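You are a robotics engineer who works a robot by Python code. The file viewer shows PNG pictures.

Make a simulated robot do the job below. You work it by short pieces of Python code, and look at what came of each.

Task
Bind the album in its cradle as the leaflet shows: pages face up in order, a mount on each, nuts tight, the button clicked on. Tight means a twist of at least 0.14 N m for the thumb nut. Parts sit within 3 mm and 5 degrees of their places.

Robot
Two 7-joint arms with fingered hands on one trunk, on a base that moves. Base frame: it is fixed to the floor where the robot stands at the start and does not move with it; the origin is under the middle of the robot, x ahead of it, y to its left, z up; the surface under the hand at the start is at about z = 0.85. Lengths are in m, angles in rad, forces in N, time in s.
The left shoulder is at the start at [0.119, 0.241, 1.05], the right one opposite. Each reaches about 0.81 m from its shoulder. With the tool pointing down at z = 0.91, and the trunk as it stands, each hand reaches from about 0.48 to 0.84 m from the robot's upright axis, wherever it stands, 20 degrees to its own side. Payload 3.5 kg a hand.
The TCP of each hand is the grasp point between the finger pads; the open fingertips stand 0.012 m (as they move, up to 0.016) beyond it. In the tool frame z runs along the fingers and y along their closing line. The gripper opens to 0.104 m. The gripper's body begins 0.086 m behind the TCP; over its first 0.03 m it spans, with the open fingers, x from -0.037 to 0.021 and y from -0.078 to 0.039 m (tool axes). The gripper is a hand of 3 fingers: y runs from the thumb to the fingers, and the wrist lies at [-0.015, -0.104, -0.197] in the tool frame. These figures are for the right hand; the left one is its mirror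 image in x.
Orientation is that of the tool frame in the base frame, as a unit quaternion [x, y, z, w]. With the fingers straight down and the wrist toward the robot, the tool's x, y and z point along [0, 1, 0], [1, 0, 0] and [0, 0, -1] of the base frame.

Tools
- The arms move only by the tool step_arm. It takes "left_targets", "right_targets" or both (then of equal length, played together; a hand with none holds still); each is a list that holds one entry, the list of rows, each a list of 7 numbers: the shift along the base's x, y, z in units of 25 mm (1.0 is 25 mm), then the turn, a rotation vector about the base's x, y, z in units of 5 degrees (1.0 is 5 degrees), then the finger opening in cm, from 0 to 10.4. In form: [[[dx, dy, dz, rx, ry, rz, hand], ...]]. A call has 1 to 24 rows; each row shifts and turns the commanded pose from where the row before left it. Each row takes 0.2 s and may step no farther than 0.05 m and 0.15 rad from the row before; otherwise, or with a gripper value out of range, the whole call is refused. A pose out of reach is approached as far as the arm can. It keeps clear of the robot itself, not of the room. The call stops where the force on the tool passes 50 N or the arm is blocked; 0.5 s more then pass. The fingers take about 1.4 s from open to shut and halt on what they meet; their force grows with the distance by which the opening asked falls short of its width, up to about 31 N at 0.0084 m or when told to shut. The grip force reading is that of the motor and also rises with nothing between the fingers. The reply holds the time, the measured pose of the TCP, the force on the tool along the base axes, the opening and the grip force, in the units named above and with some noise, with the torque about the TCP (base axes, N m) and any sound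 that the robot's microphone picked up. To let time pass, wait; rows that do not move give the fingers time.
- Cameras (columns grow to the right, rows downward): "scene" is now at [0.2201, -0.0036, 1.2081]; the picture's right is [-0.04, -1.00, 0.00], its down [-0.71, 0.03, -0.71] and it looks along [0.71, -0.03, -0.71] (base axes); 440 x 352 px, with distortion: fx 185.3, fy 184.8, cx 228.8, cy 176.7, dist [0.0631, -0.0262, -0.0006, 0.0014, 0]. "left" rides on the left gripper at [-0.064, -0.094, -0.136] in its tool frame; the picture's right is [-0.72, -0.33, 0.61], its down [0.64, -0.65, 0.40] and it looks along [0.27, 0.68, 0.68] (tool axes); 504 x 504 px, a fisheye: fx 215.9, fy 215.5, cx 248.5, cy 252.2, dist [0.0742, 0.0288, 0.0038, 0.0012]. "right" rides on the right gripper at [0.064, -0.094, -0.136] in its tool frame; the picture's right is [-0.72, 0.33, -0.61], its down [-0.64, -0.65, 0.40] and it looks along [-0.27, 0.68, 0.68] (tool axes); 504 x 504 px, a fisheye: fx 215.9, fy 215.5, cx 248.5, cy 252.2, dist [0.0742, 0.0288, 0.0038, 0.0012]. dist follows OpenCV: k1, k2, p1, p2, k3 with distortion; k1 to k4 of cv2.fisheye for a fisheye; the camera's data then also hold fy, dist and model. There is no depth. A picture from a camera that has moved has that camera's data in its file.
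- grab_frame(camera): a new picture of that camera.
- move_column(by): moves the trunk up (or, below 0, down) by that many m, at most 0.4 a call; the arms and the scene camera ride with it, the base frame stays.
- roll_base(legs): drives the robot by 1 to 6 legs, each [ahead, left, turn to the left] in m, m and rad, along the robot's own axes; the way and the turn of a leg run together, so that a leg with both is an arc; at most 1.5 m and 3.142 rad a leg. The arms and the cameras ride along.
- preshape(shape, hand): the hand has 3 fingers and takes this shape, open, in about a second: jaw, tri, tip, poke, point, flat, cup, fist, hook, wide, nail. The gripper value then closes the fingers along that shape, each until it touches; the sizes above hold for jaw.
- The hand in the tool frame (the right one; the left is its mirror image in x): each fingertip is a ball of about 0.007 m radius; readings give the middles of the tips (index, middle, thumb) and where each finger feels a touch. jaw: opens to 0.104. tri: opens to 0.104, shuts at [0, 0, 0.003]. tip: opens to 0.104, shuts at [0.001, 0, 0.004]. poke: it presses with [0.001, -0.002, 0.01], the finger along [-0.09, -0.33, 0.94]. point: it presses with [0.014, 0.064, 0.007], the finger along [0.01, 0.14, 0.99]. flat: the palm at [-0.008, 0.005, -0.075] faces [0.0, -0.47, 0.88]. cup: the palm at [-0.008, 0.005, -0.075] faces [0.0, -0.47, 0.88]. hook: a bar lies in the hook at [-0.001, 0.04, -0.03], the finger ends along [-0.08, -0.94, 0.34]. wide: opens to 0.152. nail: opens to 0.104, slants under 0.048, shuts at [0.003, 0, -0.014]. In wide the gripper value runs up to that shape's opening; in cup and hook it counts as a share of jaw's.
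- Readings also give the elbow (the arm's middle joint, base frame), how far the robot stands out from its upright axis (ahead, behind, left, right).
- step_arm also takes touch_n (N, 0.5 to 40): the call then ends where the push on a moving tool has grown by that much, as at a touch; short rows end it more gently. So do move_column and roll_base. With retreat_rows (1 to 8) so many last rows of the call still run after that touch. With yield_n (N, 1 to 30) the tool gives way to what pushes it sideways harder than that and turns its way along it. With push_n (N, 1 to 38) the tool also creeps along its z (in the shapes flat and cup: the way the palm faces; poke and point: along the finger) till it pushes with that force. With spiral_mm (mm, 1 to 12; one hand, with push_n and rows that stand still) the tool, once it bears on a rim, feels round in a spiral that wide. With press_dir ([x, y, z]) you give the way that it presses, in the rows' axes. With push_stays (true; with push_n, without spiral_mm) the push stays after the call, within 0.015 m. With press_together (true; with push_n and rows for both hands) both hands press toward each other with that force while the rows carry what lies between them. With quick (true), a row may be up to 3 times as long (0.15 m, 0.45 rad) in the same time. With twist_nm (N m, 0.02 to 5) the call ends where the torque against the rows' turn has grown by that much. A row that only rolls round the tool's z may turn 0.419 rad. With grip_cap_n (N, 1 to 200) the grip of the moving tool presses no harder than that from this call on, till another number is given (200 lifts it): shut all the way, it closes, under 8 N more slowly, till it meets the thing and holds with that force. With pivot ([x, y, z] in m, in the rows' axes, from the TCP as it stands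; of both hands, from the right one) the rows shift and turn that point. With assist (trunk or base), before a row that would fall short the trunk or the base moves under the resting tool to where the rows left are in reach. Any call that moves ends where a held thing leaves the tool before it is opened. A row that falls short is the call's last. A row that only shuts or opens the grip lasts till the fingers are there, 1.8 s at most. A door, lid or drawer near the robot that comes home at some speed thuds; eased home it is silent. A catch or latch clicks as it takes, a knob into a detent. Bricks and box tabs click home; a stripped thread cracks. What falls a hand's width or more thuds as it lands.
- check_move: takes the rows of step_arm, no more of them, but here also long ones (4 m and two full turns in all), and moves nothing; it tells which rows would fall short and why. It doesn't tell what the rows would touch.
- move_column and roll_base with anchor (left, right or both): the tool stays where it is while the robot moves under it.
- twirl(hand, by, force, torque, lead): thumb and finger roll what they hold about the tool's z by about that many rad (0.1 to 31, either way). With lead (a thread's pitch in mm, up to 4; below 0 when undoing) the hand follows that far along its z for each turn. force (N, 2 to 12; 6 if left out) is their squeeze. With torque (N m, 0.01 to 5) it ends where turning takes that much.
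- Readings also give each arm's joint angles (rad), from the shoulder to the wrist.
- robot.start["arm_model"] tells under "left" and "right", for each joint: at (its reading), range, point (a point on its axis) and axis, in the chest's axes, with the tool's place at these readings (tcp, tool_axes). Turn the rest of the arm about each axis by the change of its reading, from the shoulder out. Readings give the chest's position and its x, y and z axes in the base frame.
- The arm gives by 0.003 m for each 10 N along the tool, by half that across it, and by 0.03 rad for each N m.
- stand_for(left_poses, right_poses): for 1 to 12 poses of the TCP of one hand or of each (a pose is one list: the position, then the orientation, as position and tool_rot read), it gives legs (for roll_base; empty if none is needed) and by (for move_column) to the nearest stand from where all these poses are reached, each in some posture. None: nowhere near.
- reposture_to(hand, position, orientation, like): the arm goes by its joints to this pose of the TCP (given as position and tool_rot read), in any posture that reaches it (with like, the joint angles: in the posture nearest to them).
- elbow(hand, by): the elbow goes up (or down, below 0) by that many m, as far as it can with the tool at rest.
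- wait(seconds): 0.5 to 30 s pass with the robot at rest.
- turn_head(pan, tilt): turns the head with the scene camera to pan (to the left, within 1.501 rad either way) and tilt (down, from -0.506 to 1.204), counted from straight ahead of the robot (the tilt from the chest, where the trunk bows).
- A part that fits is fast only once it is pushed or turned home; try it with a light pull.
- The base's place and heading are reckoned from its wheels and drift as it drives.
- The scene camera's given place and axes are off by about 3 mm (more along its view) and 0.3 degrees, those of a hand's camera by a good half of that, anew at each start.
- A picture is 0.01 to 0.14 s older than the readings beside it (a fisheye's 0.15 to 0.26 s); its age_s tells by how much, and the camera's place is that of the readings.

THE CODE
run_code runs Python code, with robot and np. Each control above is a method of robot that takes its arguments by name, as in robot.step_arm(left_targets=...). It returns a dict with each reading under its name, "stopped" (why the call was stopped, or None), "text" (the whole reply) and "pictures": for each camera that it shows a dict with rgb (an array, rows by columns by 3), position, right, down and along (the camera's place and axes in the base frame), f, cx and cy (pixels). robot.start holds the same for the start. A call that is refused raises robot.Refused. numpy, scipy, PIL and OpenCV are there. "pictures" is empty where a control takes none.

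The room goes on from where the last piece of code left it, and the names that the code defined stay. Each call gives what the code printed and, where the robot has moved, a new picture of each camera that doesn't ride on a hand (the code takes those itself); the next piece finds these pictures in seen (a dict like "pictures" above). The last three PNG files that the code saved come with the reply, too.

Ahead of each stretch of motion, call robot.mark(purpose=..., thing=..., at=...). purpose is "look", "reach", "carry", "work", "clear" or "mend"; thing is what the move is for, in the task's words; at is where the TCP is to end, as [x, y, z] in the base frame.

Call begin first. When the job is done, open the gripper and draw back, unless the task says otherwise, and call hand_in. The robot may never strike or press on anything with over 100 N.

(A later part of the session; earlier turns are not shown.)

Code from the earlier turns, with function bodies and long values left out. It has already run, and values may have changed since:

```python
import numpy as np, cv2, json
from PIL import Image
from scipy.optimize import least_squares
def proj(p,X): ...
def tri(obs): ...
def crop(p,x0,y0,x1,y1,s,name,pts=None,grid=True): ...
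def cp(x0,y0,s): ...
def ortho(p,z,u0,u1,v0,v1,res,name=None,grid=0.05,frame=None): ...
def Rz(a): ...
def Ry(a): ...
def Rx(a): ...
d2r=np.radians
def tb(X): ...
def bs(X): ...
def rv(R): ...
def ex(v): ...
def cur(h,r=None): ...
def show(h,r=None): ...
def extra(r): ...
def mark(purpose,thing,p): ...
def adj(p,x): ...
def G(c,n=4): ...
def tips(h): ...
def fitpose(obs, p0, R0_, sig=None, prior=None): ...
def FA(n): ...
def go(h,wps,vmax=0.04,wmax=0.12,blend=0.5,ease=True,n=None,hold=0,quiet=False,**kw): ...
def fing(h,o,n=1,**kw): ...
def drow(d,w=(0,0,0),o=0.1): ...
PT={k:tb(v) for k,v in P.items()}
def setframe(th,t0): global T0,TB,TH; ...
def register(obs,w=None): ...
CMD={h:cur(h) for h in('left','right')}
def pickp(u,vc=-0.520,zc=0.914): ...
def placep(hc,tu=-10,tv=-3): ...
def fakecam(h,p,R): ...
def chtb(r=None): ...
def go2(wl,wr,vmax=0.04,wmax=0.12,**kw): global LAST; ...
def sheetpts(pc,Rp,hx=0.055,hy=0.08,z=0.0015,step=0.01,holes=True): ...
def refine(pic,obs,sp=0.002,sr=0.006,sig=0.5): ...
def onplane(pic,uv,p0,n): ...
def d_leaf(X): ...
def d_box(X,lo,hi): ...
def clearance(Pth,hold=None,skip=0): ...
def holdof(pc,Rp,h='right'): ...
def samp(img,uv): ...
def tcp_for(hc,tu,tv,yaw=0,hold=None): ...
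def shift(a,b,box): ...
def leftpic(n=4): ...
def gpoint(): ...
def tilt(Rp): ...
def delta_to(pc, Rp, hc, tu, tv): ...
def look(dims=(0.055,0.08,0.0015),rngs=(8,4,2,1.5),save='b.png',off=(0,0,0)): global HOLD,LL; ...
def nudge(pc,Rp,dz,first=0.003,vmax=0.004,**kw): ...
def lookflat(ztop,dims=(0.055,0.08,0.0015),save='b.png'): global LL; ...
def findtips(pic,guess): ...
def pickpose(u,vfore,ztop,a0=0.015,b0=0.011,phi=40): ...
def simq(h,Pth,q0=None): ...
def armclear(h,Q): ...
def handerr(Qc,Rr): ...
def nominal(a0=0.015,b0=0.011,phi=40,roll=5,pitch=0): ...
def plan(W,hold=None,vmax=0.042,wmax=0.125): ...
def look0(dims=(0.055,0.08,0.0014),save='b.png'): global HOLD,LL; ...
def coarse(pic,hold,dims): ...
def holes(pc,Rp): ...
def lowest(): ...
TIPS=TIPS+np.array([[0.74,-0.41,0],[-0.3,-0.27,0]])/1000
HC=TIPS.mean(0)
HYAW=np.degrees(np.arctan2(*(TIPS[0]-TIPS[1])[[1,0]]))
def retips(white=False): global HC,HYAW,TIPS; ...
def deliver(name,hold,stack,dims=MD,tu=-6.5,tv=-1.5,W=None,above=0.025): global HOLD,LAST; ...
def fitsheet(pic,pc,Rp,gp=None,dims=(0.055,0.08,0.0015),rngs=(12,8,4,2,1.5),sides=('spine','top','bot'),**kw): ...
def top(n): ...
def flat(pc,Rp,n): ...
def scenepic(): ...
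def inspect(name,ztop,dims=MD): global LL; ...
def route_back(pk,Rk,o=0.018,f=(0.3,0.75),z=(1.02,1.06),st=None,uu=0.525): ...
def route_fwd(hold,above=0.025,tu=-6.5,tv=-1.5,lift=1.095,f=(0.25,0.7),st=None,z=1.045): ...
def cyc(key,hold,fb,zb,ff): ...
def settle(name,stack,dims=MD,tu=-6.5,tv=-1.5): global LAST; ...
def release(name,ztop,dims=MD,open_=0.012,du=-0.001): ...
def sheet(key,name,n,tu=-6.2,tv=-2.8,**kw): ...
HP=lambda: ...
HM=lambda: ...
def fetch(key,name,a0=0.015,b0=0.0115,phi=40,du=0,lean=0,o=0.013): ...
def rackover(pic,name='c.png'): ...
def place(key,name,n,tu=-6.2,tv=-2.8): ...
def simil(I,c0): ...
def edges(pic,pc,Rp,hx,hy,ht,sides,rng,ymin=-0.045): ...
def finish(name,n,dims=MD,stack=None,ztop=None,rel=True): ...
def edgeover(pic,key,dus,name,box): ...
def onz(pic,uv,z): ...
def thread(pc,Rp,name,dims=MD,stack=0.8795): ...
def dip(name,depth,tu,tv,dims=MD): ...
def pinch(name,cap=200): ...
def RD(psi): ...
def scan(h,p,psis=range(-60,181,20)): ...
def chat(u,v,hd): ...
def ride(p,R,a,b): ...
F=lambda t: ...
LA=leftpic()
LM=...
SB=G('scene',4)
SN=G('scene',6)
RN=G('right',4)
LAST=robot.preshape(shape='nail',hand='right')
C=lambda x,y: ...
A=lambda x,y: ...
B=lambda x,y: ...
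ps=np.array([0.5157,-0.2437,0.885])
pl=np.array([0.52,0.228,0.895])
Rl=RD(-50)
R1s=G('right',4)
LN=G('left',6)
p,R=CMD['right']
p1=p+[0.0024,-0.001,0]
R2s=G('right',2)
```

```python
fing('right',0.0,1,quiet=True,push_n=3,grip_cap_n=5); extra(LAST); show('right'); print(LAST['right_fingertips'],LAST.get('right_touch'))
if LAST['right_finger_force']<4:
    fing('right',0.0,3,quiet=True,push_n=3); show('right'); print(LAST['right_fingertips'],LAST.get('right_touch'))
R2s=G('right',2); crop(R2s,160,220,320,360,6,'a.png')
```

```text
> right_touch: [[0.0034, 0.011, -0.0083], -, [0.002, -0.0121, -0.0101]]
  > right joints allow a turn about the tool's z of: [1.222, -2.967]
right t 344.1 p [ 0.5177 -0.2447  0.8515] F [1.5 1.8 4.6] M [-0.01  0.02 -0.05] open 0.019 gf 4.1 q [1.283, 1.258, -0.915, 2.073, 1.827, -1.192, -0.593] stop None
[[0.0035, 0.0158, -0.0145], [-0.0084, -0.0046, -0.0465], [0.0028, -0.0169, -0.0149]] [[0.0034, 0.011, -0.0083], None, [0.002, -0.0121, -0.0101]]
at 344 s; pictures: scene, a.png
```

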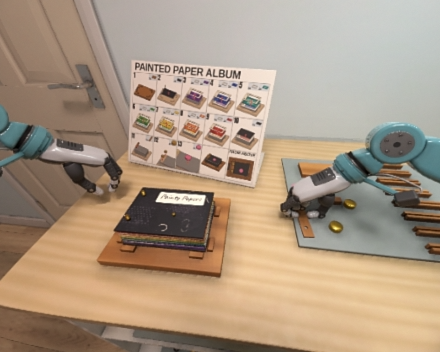

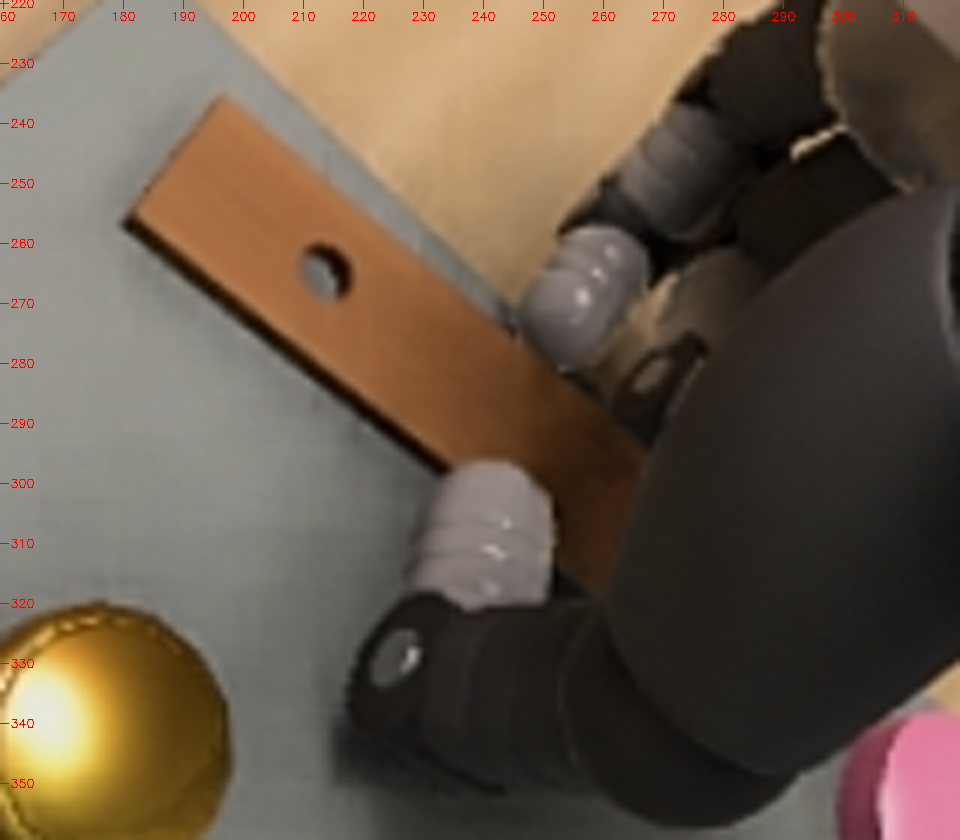

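```python
CMD['right']=(cur('right')[0],CMD['right'][1]); p,R=CMD['right']
mark('carry','spine strip',(0.457,0.108,0.925))
go('right',[(p+[0,0,0.022],R,0)],vmax=0.008,quiet=True); extra(LAST); show('right'); print(LAST['right_fingertips'],LAST.get('right_touch'))
R3s=G('right',3); crop(R3s,160,220,320,360,6,'a.png'); crop(G('left',3),270,20,360,100,10,'b.png')
```

```text
> right_touch: [[-0.0011, 0.0099, -0.0078], -, [-0.0006, -0.0121, -0.0088]]
  > right joints allow a turn about the tool's z of: [2.967, -2.793]
right t 345.5 p [ 0.5182 -0.245   0.8736] F [ 0.  -0.3  0. ] M [ 0.04 -0.01  0.01] open 0.0164 gf 5.6 q [1.325, 1.253, -0.887, 2.072, 1.857, -1.246, -0.567] stop None
[[0.0027, 0.0153, -0.0124], [-0.0088, -0.0033, -0.057], [0.0012, -0.0167, -0.0155]] [[-0.0011, 0.0099, -0.0078], None, [-0.0006, -0.0121, -0.0088]]
at 345 s; pictures: scene, a.png, b.png
```

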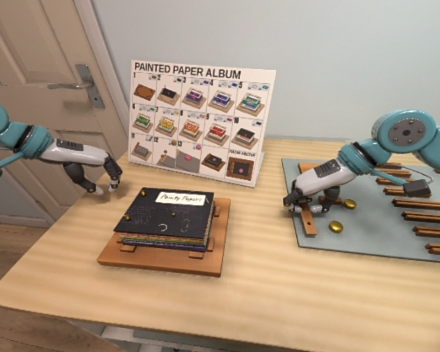

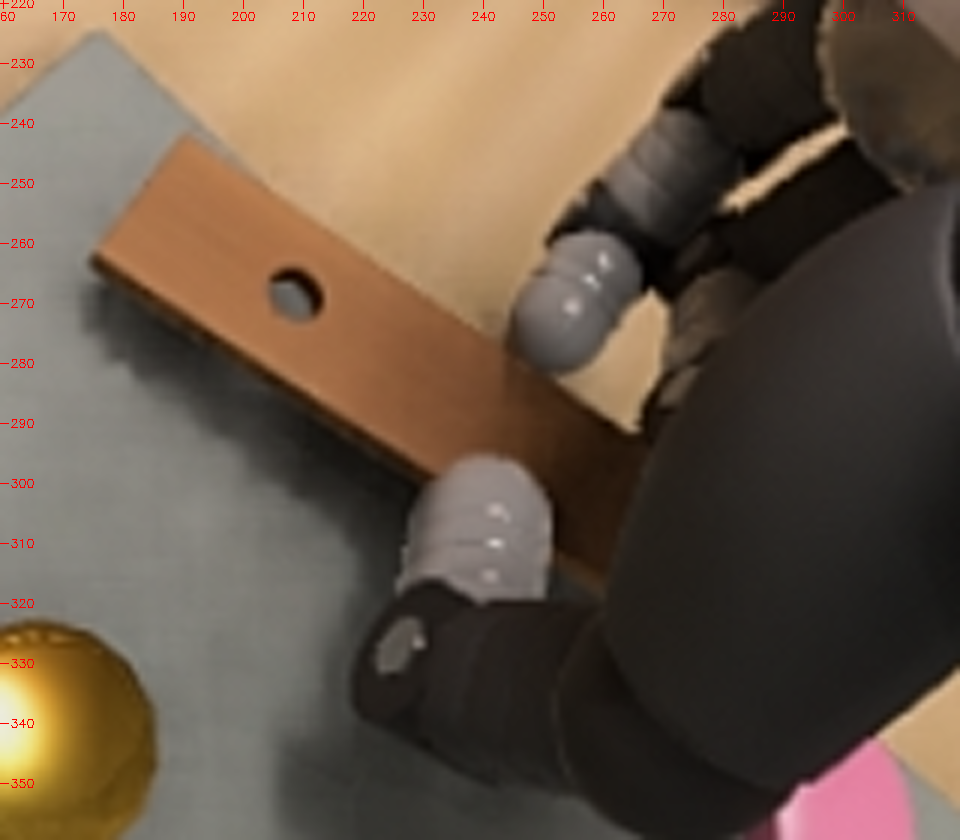

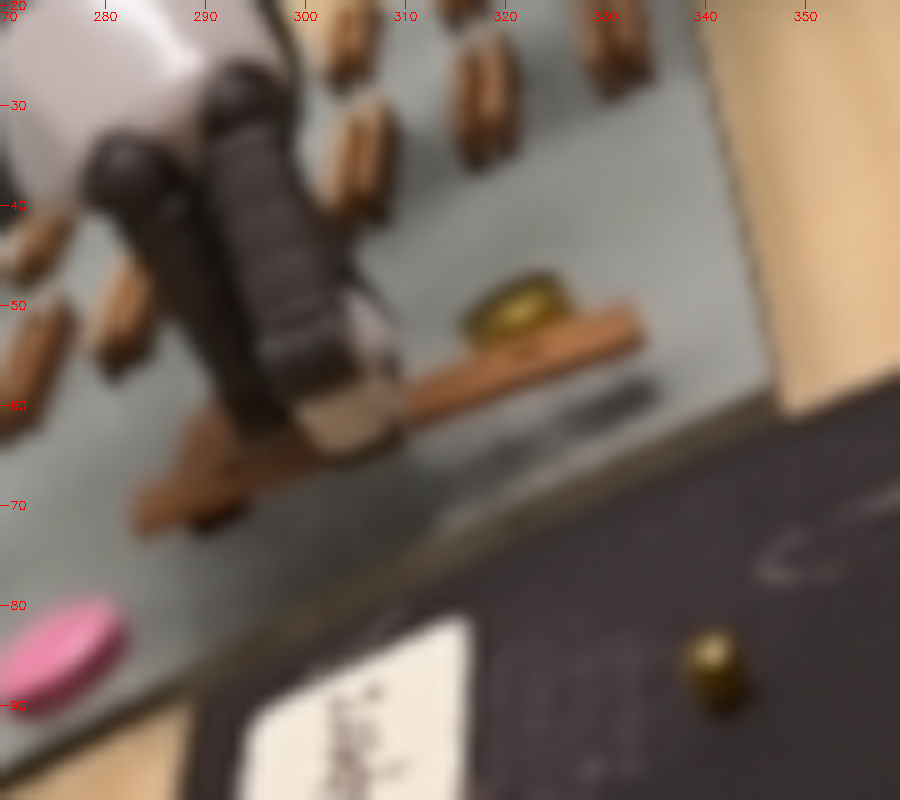

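```python
LN=G('left',6); crop(LN,260,110,420,215,7,'a.png'); crop(LN,275,40,420,145,7,'b.png')
```

```text
at 345 s; pictures: a.png, b.png
```

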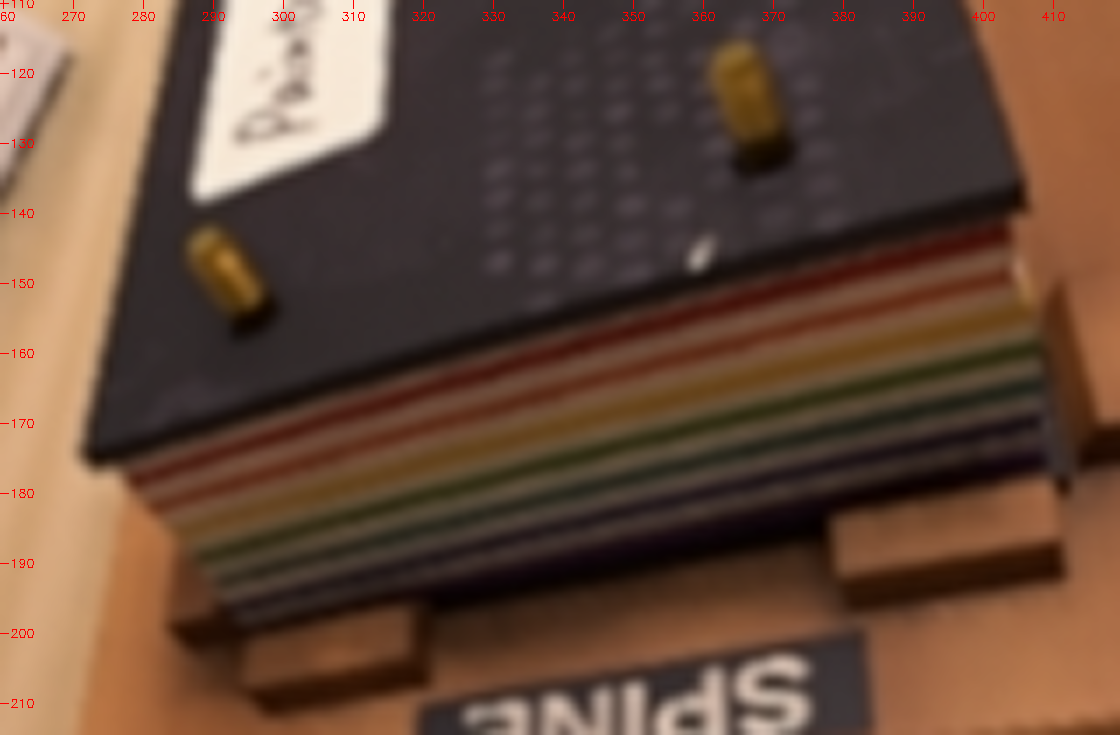

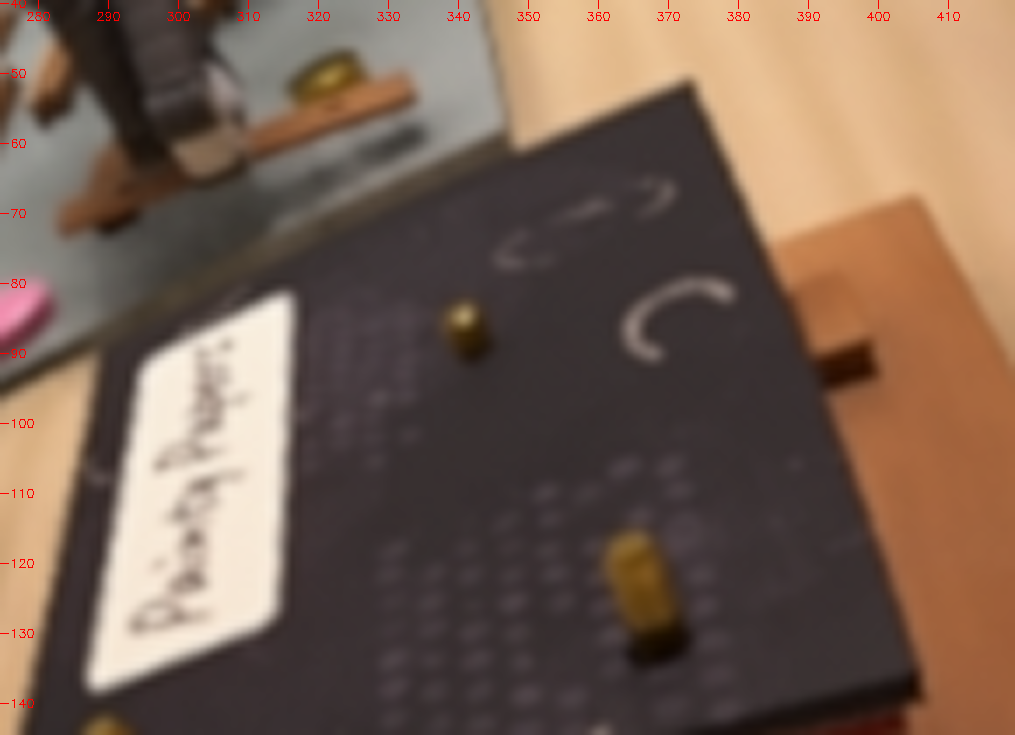

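```python
A=lambda x,y: np.array(cp(260,110,7)(x,y)); B=lambda x,y: np.array(cp(275,40,7)(x,y))
LOBS={'fc_fl':A(80,447),'fc_nl':A(1022,178),'lab_fl':A(189,209),'lab_nl':A(386,130),'tip_f':A(206,235),'tip_n':A(735,55),'fc_nr':B(691,79),'lab_fr':B(141,357),'lab_nr':B(297,284),'stud_top':B(464,313),'cr_nr':B(916,195)}
LQ2,e=refine(LN,[(LM[k],uv) for k,uv in LOBS.items()],sp=0.004,sr=0.02); print(dict(zip(LOBS,e.tolist()))); print(tb(LQ2['position'])-tb(LN['position']))
LREF=LN
def leftpic(n=4):
    L=G('left',n); d,cc=shift(LREF,L,(315,192,430,235))
    Q=dict(LQ2); Q['rgb']=L['rgb']; Q['rgbf']=L['rgbf']; Q['cx']=LQ2['cx']+d[0]; Q['cy']=LQ2['cy']+d[1]; Q['sh']=(np.round(d,2),round(cc,3)); return Q
print(leftpic()['sh'])
# strip model: x along +u, y along +v, z up; origin mid-plane centre
SD=(0.055,0.011,0.002)
A=lambda x,y: np.array(cp(160,220,6)(x,y)); B=lambda x,y: np.array(cp(275,40,7)(x,y))
p,R=cur('right')
obs=[(R3s,(-0.055,0.011,0.002),A(186,133)),(R3s,(-0.055,-0.011,0.002),A(95,253)),(R3s,(-0.032,0,0.002),A(296,295)),(LQ2,(0.055,0.011,0.002),B(60,222)),(LQ2,(-0.055,0.011,0.002),B(413,88))]
pc,Rp,e=fitpose(obs,np.array([0.5165,-0.2455,0.882]),Rz(d2r(4)),prior=np.array([.003,.002,.002,.1,.3,.1])); print(pc,tilt(Rp),e.tolist(),'in tool',R.T@(pc-p))
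```

```text
{'fc_fl': [-0.2, 0.1], 'fc_nl': [-0.1, -0.5], 'lab_fl': [0.3, -1.4], 'lab_nl': [-0.4, -0.8], 'tip_f': [0.4, 1.3], 'tip_n': [0.2, 1.0], 'fc_nr': [0.4, -0.5], 'lab_fr': [0.3, 0.2], 'lab_nr': [-0.6, 0.5], 'stud_top': [-0.7, -0.4], 'cr_nr': [0.1, 0.6]}
[-0.0004 -0.0013  0.0038]
(array([0., 0.], dtype=float32), 1.0)
[ 0.5163 -0.2469  0.8809] [ 0.05 -8.69  5.47] [[-0.3, -0.1], [-0.0, -0.0], [0.3, -0.3], [-1.0, 0.3], [0.1, -0.0]] in tool [ 0.002  -0.0018 -0.0073]
at 345 s; pictures: none, as the robot has not moved
```

```python
p,R=cur('right'); SH=(R.T@(pc-p),R.T@Rp)
def strip_to(c,yaw=None,pitch=0,roll=None,hold=None):
    hold=hold or SH; Rw=Rz(d2r(HYAW if yaw is None else yaw))@Ry(d2r(pitch))@Rx(d2r(roll or 0)); R=Rw@hold[1].T; return np.array(c)-R@hold[0],R
p1,R1=strip_to(HC+[0,0,0.011]); print(p1,R1)
p,R=CMD['right']; w=rv(R1@R.T); F=lambda t: ex(t*w)@R
W=[([0.512,-0.225,0.925],F(0.1),0),([0.485,-0.09,0.965],F(0.5),0),(p1+[0.003,-0.035,0.018],F(0.95),0),(p1,R1,0)]
if plan(W,None,0.03,0.1):
    go('right',W,vmax=0.03,wmax=0.1,quiet=True); extra(LAST); show('right'); print(LAST['right_fingertips'],LAST.get('right_touch'),tb(LAST['right_elbow']))
    RS=G('right',4); LS=leftpic(); print(LS['sh'])
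    def strippts(pc,Rp): return pc+np.array([[a*0.055,b*0.011,0.002] for a in(-1,1) for b in(-1,1)]+[[0.032,0,0.002],[-0.032,0,0.002]])@Rp.T
    p,R=cur('right'); pc,Rp=p+R@SH[0],R@SH[1]
    crop(RS,130,200,320,360,6,'a.png',proj(RS,bs(np.vstack([strippts(pc,Rp),TIPS])))); crop(LS,255,70,415,190,7,'b.png',proj(LS,bs(np.vstack([strippts(pc,Rp),TIPS]))))
```

```text
[0.4549 0.1102 0.9377] [[-0.9883  0.0236 -0.1507]
 [ 0.0238  0.9997  0.0008]
 [ 0.1506 -0.0027 -0.9886]]
16 rows {'hand-leaf': (0.112, 1), 'hand-rack': (0.945, 1), 'hand-table': (-0.012, 1)} 
 arm {'leaf': (0.207, 16), 'rack': (1.0, 0), 'table': (0.155, 0)}
every row is in reach
right fingertips at the last pose, as now bent (base frame): [[0.406, 0.227, 0.95], [0.428, 0.214, 0.992], [0.414, 0.196, 0.952]]
  > right_touch: [[-0.0011, 0.0107, -0.0081], -, [-0.0009, -0.011, -0.0073]]
  > right joints allow a turn about the tool's z of: [2.094, -1.047]
right t 349.1 p [0.455  0.1101 0.9376] F [-0.1  0.  -0.5] M [-0.   -0.01 -0.01] open 0.0162 gf 4.7 q [1.752, 0.117, -1.164, 1.466, 1.492, -1.293, 0.14] stop None
[[0.0027, 0.0153, -0.0124], [-0.0088, -0.0033, -0.057], [0.0012, -0.0167, -0.0155]] [[-0.0011, 0.0107, -0.0081], None, [-0.0009, -0.011, -0.0073]] [ 0.4871 -0.2583  1.029 ]
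(array([ 0.12, -0.08], dtype=float32), 0.933)
at 349 s; pictures: scene, a.png, b.png
```

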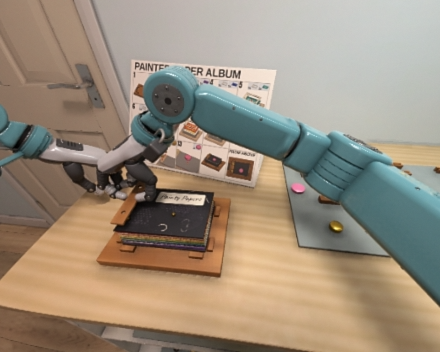

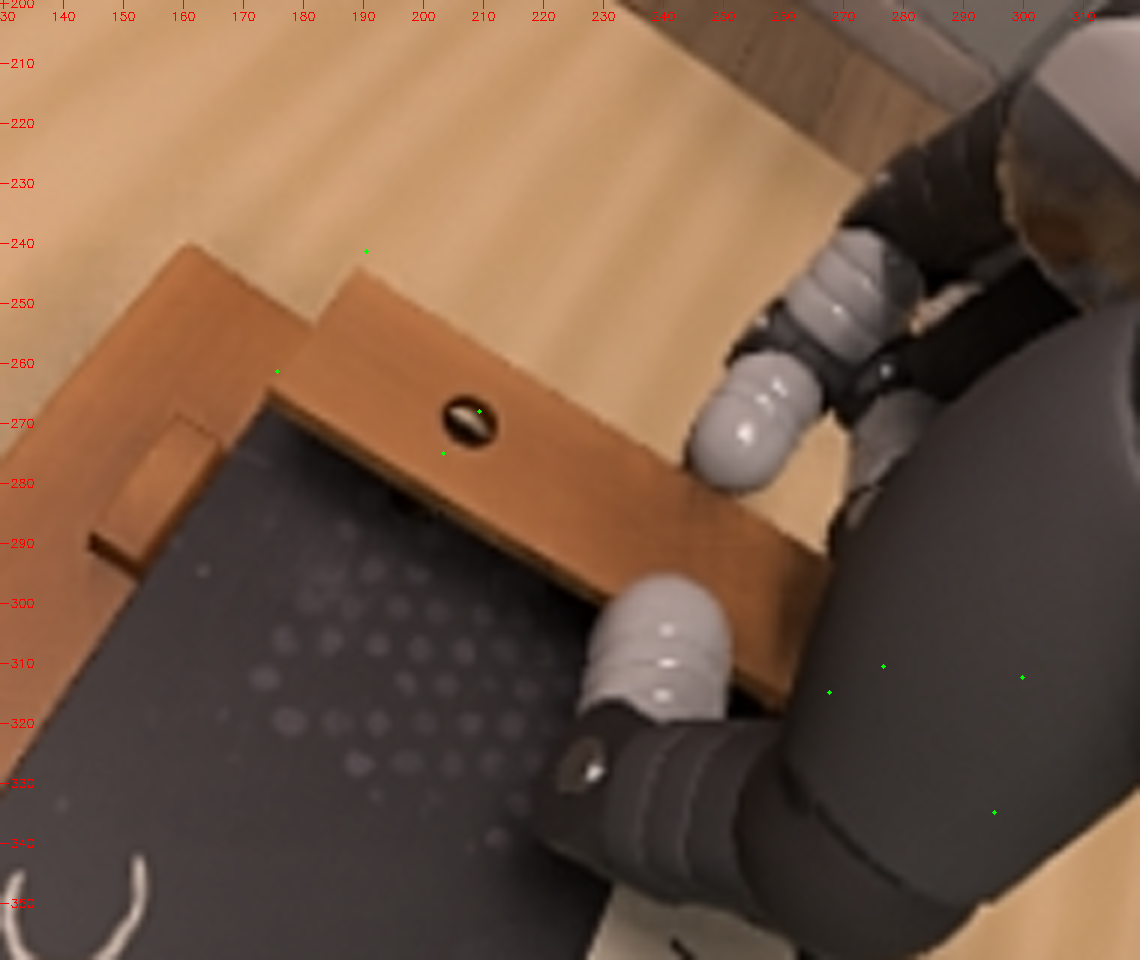

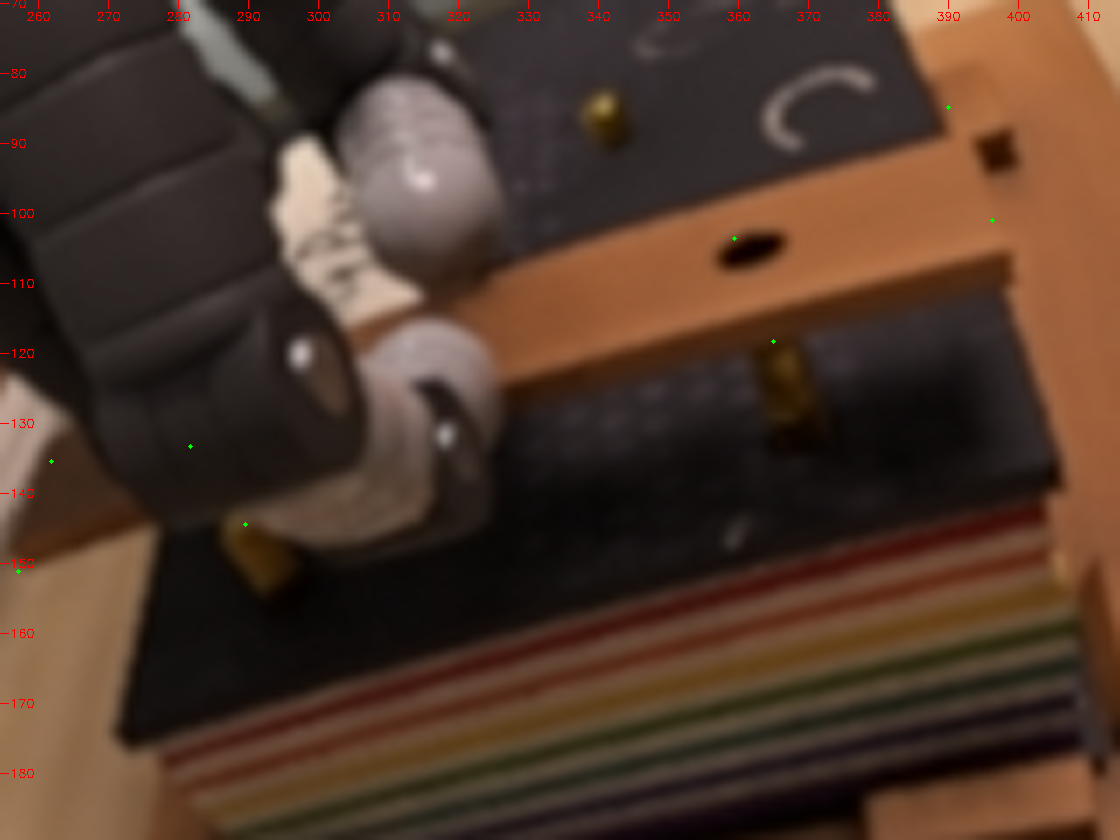

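```python
crop(RS,40,220,300,480,4,'a.png',proj(RS,bs(np.array(list(LM.values())))))
crop(RS,160,230,280,330,9,'c.png')
a=ortho(RS,0.9222,0.39,0.52,-0.045,0.13,0.00035,None,0.02); b=ortho(LA,0.9222,0.39,0.52,-0.045,0.13,0.00035,None,0.02); c=ortho(LS,0.9222,0.39,0.52,-0.045,0.13,0.00035,None,0.02)
g=lambda im: np.clip(im*1.8,0,255).astype(np.uint8)
Image.fromarray(np.vstack([g(a),g(b),g(c)])).save('b.png')
```

```text
at 349 s; pictures: a.png, c.png, b.png
```

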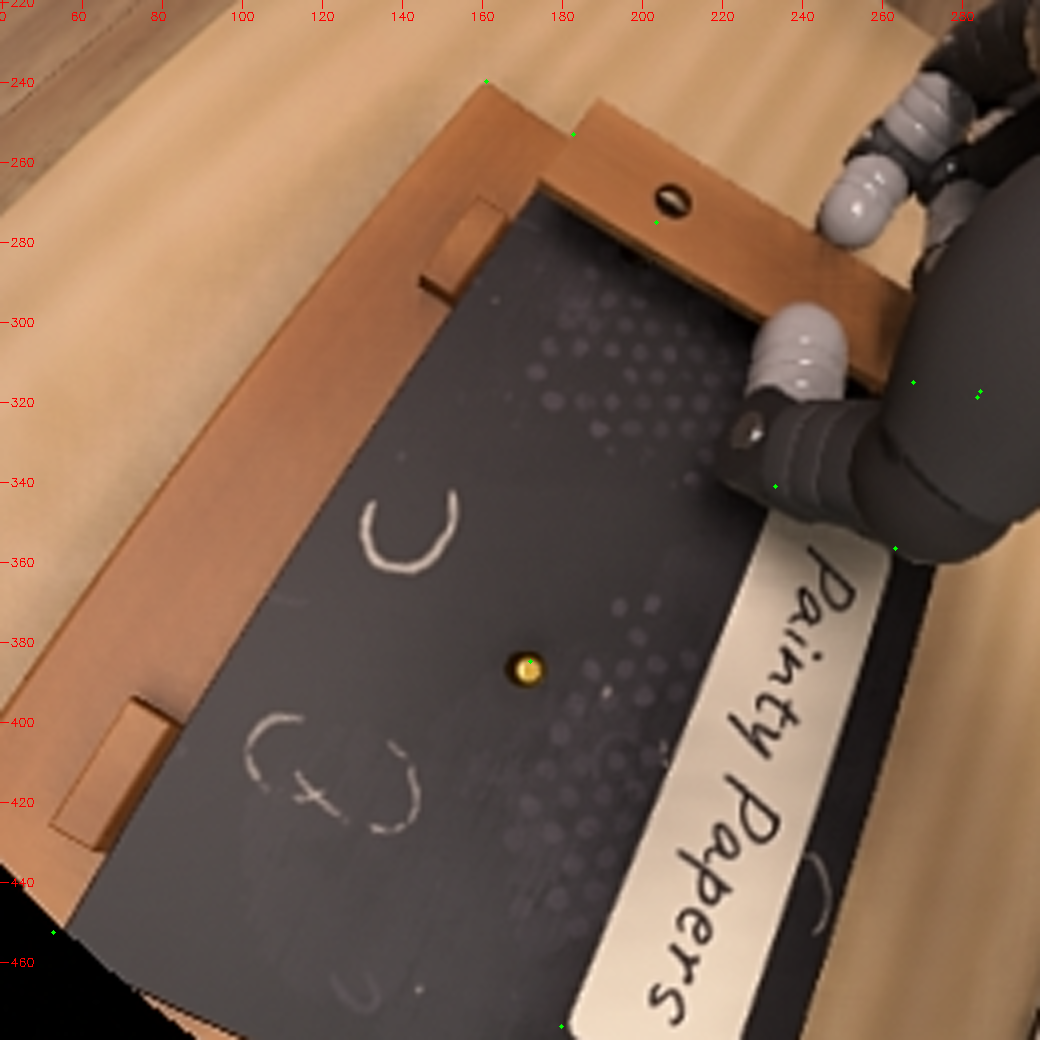

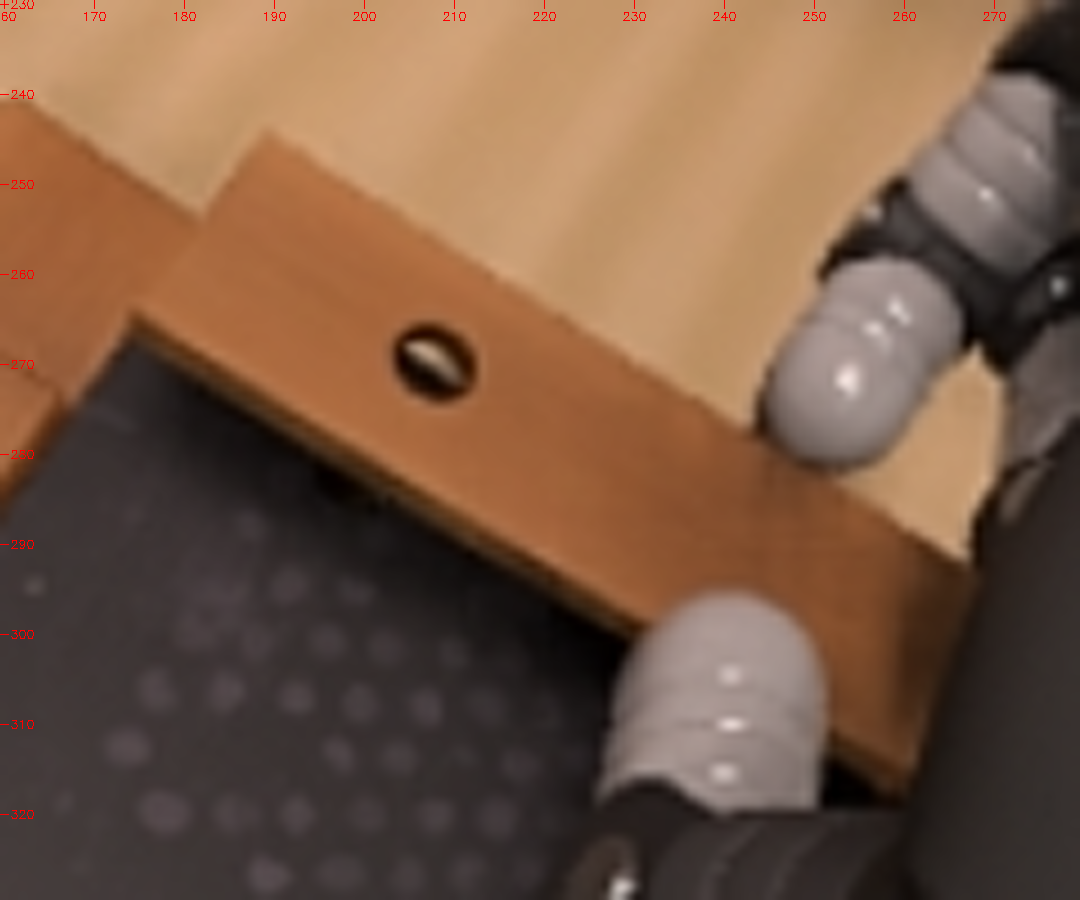

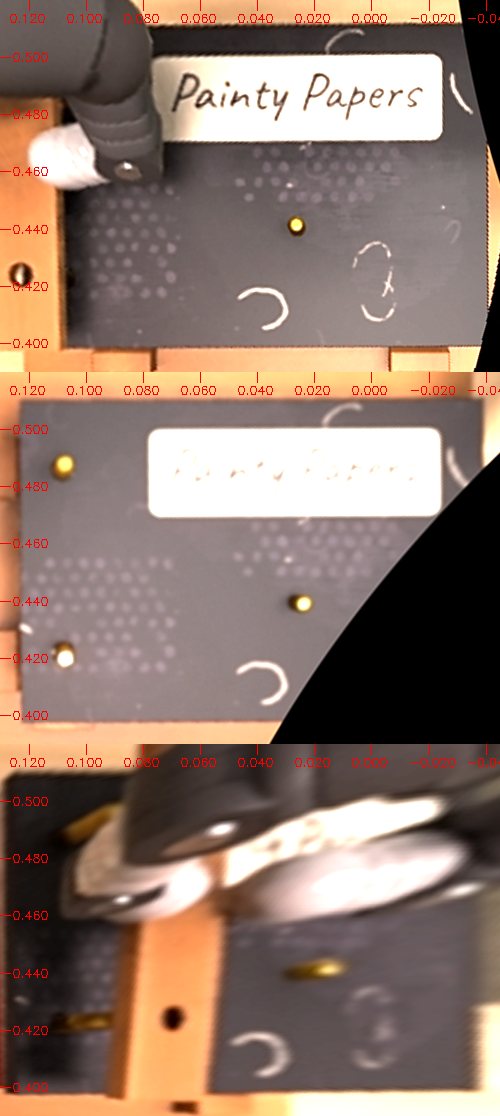

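```python
ZC=0.9222
def patchobs(pic,cents,res=0.0004,hw=0.012):
    out=[]
    for (u,v) in cents:
        a=ortho(LAref,ZC,u-hw,u+hw,v-hw,v+hw,res,None,0,frame=LAframe).astype(np.float32).mean(2)
        b=ortho(pic,ZC,u-hw-0.005,u+hw+0.005,v-hw-0.005,v+hw+0.005,res,None,0).astype(np.float32).mean(2)
        hp=lambda im: cv2.GaussianBlur(im,(0,0),1.2)-cv2.GaussianBlur(im,(0,0),7)
        m=cv2.matchTemplate(hp(b),hp(a),cv2.TM_CCOEFF_NORMED); y,x=np.unravel_index(m.argmax(),m.shape)
        if not(0<y<m.shape[0]-1 and 0<x<m.shape[1]-1) or m.max()<0.55: continue
        sub=lambda a,b,c: 0.5*(a-c)/(a-2*b+c)
        yy=y+sub(*m[y-1:y+2,x]); xx=x+sub(*m[y,x-1:x+2]); du=0.005-yy*res; dv=0.005-xx*res
        out.append((np.array([u,v,ZC]),proj(pic,bs(np.array([[u+du,v+dv,ZC]])))[0],round(float(m.max()),2),round(du*1e3,1),round(dv*1e3,1)))
    return out
_th,_t0=SB['tabref']; LAframe=lambda X: X@Rz(_th).T+_t0; LAref=LA
CENTS=[(0.412,0.039),(0.427,0.083),(0.443,0.083),(0.456,0.028),(0.472,-0.02),(0.497,-0.02),(0.503,0.008),(0.472,0.074)]
def rightpic(n=4,verbose=False):
    Q=G('right',n); ob=patchobs(Q,CENTS)
    if verbose: print([(o[0][:2].tolist(),)+o[2:] for o in ob])
    if len(ob)<3: print('few patches'); return Q
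    Q2,e=refine(Q,[o[:2] for o in ob],sp=0.002,sr=0.003,sig=0.4); 
    if verbose: print(e.tolist(),(Q2['position']-Q['position'])*1e3)
    return Q2
RS=rightpic(4,True)
print('left patches',[(o[0][:2].tolist(),)+o[2:] for o in patchobs(LQ2,CENTS)])
def fitedges(views,pc,Rp,rngs=(3,2,1.2),prior=(.004,.004,.004,.15,.15,.1)):
    pc0,Rp0=pc.copy(),Rp.copy()
    for rng in rngs:
        E=[]
        for pic,m,t in views:
            F=lambda M: proj(pic,bs(pc+M@Rp.T)); uv=F(m); T=F(m+t*1e-3)-uv; T/=np.linalg.norm(T,axis=1)[:,None]; N=np.c_[-T[:,1],T[:,0]]
            d=np.arange(-rng-1,rng+1.01,.25); pr=np.log(np.maximum(samp(pic['rgbf'],uv[:,None]+d[None,:,None]*N[:,None]),0)+60)
            gr=np.linalg.norm(pr[:,4:]-pr[:,:-4],axis=2); dd=d[2:-2]
            for i in range(len(m)):
                pk=[j for j in range(1,len(dd)-1) if gr[i,j]>=max(gr[i,j-1],gr[i,j+1]) and gr[i,j]>0.04]
                if not pk: continue
                j=max(pk,key=lambda j: np.sqrt(gr[i,j])*np.exp(-.5*(dd[j]/rng)**2)); a,b,c=gr[i,j-1:j+2]
                E.append((pic,m[i],uv[i]+(dd[j]+.125*(a-c)/(a-2*b+c-1e-9))*N[i],N[i]))
        grp=[(pic,np.array([e[1] for e in E if e[0] is pic]),np.array([e[2] for e in E if e[0] is pic]),np.array([e[3] for e in E if e[0] is pic])) for pic in {id(v[0]):v[0] for v in views}.values()]
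        def res(x):
            R=ex(x[3:])@Rp
            return np.concatenate([((proj(pic,bs(pc+x[:3]+M@R.T))-uv)*N).sum(1)/0.3 for pic,M,uv,N in grp]+[np.r_[pc+x[:3]-pc0,rv(R@Rp0.T)]/prior])
        s=least_squares(res,np.zeros(6),x_scale=1e-3,loss='cauchy'); pc=pc+s.x[:3]; Rp=ex(s.x[3:])@Rp
    r=s.fun[:-6]*0.3; print('n',len(r),'inl',(np.abs(r)<0.5).sum(),'med',round(np.median(np.abs(r)),2)); return pc,Rp
def seg(a,b,n):
    a,b=np.array(a),np.array(b); return np.linspace(a,b,n),np.tile((b-a)/np.linalg.norm(b-a),(n,1))
def circ(c,r,n,a0=0,a1=2*np.pi):
    a=np.linspace(a0,a1,n,endpoint=False); return np.array(c)+r*np.c_[np.cos(a),np.sin(a),0*a],np.c_[-np.sin(a),np.cos(a),0*a]
def stripviews(RS,LS):
    r=[seg((-.052,.011,.002),(-.012,.011,.002),12),seg((-.052,-.011,.002),(-.012,-.011,.002),12),seg((-.055,-.008,.002),(-.055,.008,.002),5),circ((-.032,0,.002),.004,12),seg((.012,-.011,.002),(.016,-.011,.002),2),seg((.012,.011,.002),(.02,.011,.002),3)]
    l=[seg((-.052,.011,.002),(-.012,.011,.002),12),seg((-.05,-.011,.002),(-.012,-.011,.002),12),seg((-.052,.011,-.002),(-.012,.011,-.002),8),circ((-.032,0,.002),.004,12),seg((.044,.011,-.002),(.053,.011,-.002),4)]
    return [(RS,*s) for s in r]+[(LS,*s) for s in l]
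A=lambda x,y: np.array(cp(160,230,9)(x,y)); B=lambda x,y: np.array(cp(255,70,7)(x,y))
obs=[(RS,(-0.055,0.011,0.002),A(267,128)),(RS,(-0.055,-0.011,0.002),A(132,311)),(RS,(-0.032,0,0.002),A(435,363)),(LS,(-0.032,0,0.002),B(751,250)),(LS,(-0.055,0.011,0.002),B(1011,253))]
pc,Rp,e=fitpose(obs,pc,Rp,prior=np.array([.003,.002,.002,.1,.1,.1])); print(pc,tilt(Rp),e.tolist())
def stripshow(pc,Rp):
    h=pc+np.array([[0.032,0,-0.002],[-0.032,0,-0.002]])@Rp.T-TIPS; print('hole bottoms - tips',np.round(h*1e3,2).tolist(),'tilt',tilt(Rp))
    crop(RS,160,225,290,335,8,'a.png',proj(RS,bs(np.vstack([strippts(pc,Rp),TIPS])))); crop(LS,240,75,415,190,6,'b.png',proj(LS,bs(np.vstack([strippts(pc,Rp),TIPS])))); return h
pc,Rp=fitedges(stripviews(RS,LS),pc,Rp); stripshow(pc,Rp)
```

```text
[([0.412, 0.039], 0.9, np.float64(0.7), np.float64(-0.9)), ([0.427, 0.083], 0.97, np.float64(0.6), np.float64(-0.9)), ([0.443, 0.083], 0.86, np.float64(0.5), np.float64(-1.0)), ([0.456, 0.028], 0.61, np.float64(0.4), np.float64(-1.1)), ([0.472, -0.02], 0.89, np.float64(1.0), np.float64(-1.2)), ([0.497, -0.02], 0.94, np.float64(0.7), np.float64(-1.3)), ([0.503, 0.008], 0.95, np.float64(0.6), np.float64(-1.3)), ([0.472, 0.074], 0.59, np.float64(0.9), np.float64(-2.3))]
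[[-0.3, 0.1], [-0.0, 0.2], [0.1, 0.2], [0.3, 0.2], [-0.6, -0.1], [-0.0, -0.1], [0.2, -0.2], [0.3, -1.4]] [-0.7894  0.7807 -0.2136]
left patches [([0.412, 0.039], 0.82, np.float64(0.0), np.float64(0.5)), ([0.427, 0.083], 0.59, np.float64(-0.1), np.float64(0.6)), ([0.443, 0.083], 0.89, np.float64(0.0), np.float64(0.8)), ([0.472, -0.02], 0.8, np.float64(0.1), np.float64(1.0)), ([0.497, -0.02], 0.72, np.float64(0.4), np.float64(0.6)), ([0.503, 0.008], 0.86, np.float64(0.1), np.float64(1.4)), ([0.472, 0.074], 0.94, np.float64(-0.0), np.float64(1.3))]
[0.4532 0.1084 0.9452] [ 0.55 -3.65 -0.41] [[-0.3, 0.2], [-0.3, -0.4], [-0.1, -0.2], [-0.3, 0.4], [-0.5, -0.2]]
n 90 inl 69 med 0.24
hole bottoms - tips [[-0.13, -0.92, 11.03], [0.13, -0.05, 7.17]] tilt [-0.8  -3.46 -0.71]
at 349 s; pictures: a.png, b.png
```

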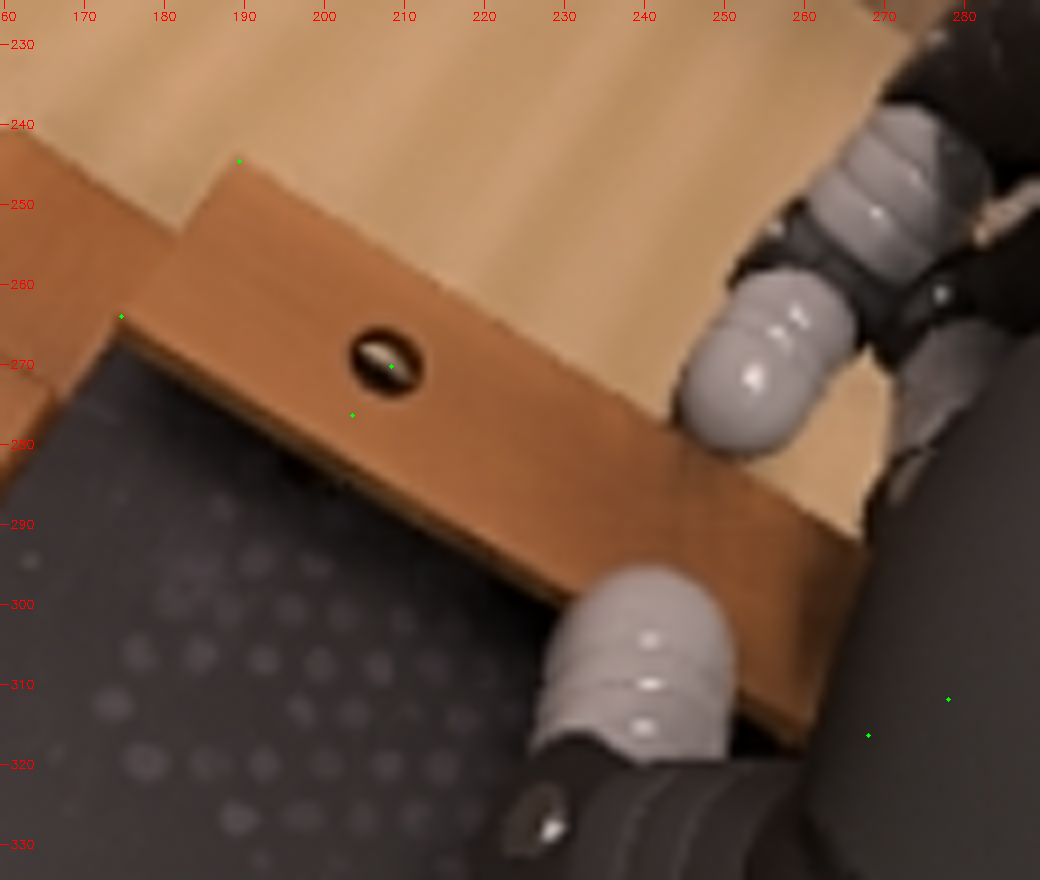

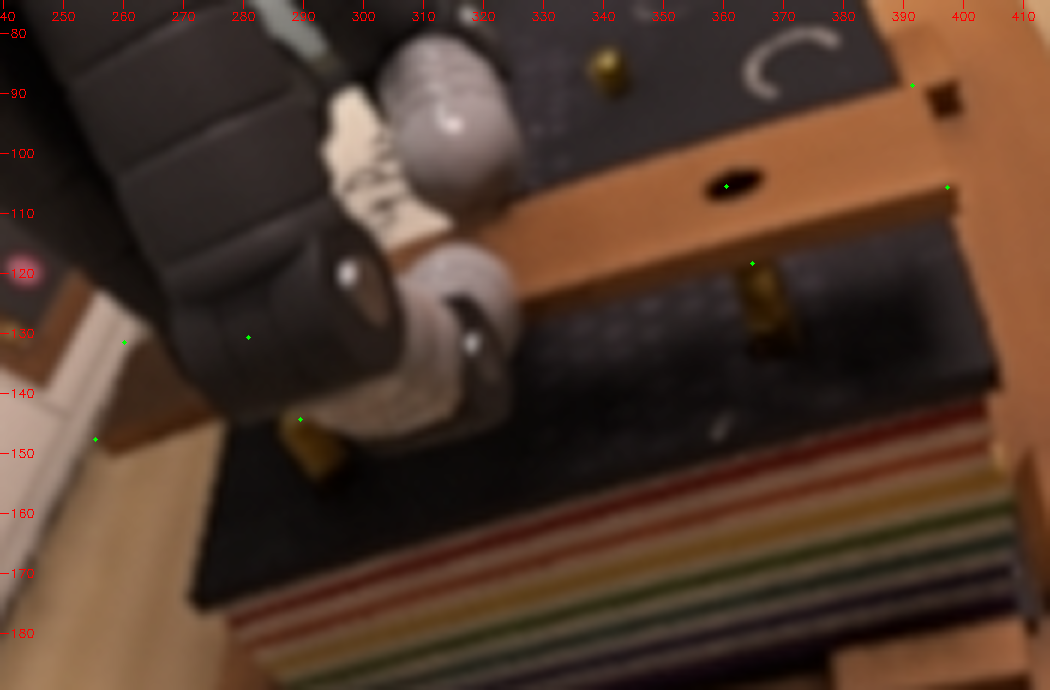

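```python
pc=pc+[-0.0006,0.0002,0]; Rp=Rz(d2r(0.15))@Rp
p,R=cur('right'); SH=(R.T@(pc-p),R.T@Rp); t=tilt(Rp)
p1,R1=strip_to(HC+[0,0,0.0055],pitch=-1.5,roll=t[0]); pcm,Rcm=CMD['right']
dp=p1-p; Rn=R1@R.T@Rcm; print(dp*1e3,np.degrees(rv(R1@R.T)))
mark('work','spine strip',pcm+dp-[0,0,0.014])
go('right',[(pcm+dp,Rn,0),(pcm+dp-[0,0,0.007],Rn,0)],vmax=0.0035,wmax=0.02,blend=0.2,quiet=True); show('right'); print(LAST.get('right_touch'))
RS=rightpic(); LS=leftpic(); p,R=cur('right'); pc,Rp=fitedges(stripviews(RS,LS),p+R@SH[0],R@SH[1]); h=stripshow(pc,Rp)
```

```text
[ 0.434   0.2746 -5.6476] [0.0051 1.9601 0.6252]
right t 350.6 p [0.4555 0.1104 0.9227] F [ 0.8 -0.3  0.3] M [-0.    0.03  0.01] open 0.0162 gf 4.8 q [1.721, 0.113, -1.164, 1.442, 1.506, -1.286, 0.11] stop None
[[-0.0007, 0.0116, -0.0079], None, [-0.0002, -0.012, -0.0068]]
n 68 inl 48 med 0.23
hole bottoms - tips [[0.25, 3.47, -1.76], [0.55, 0.29, -5.14]] tilt [-13.56  -3.12   2.23]
at 351 s; pictures: scene, a.png, b.png
```

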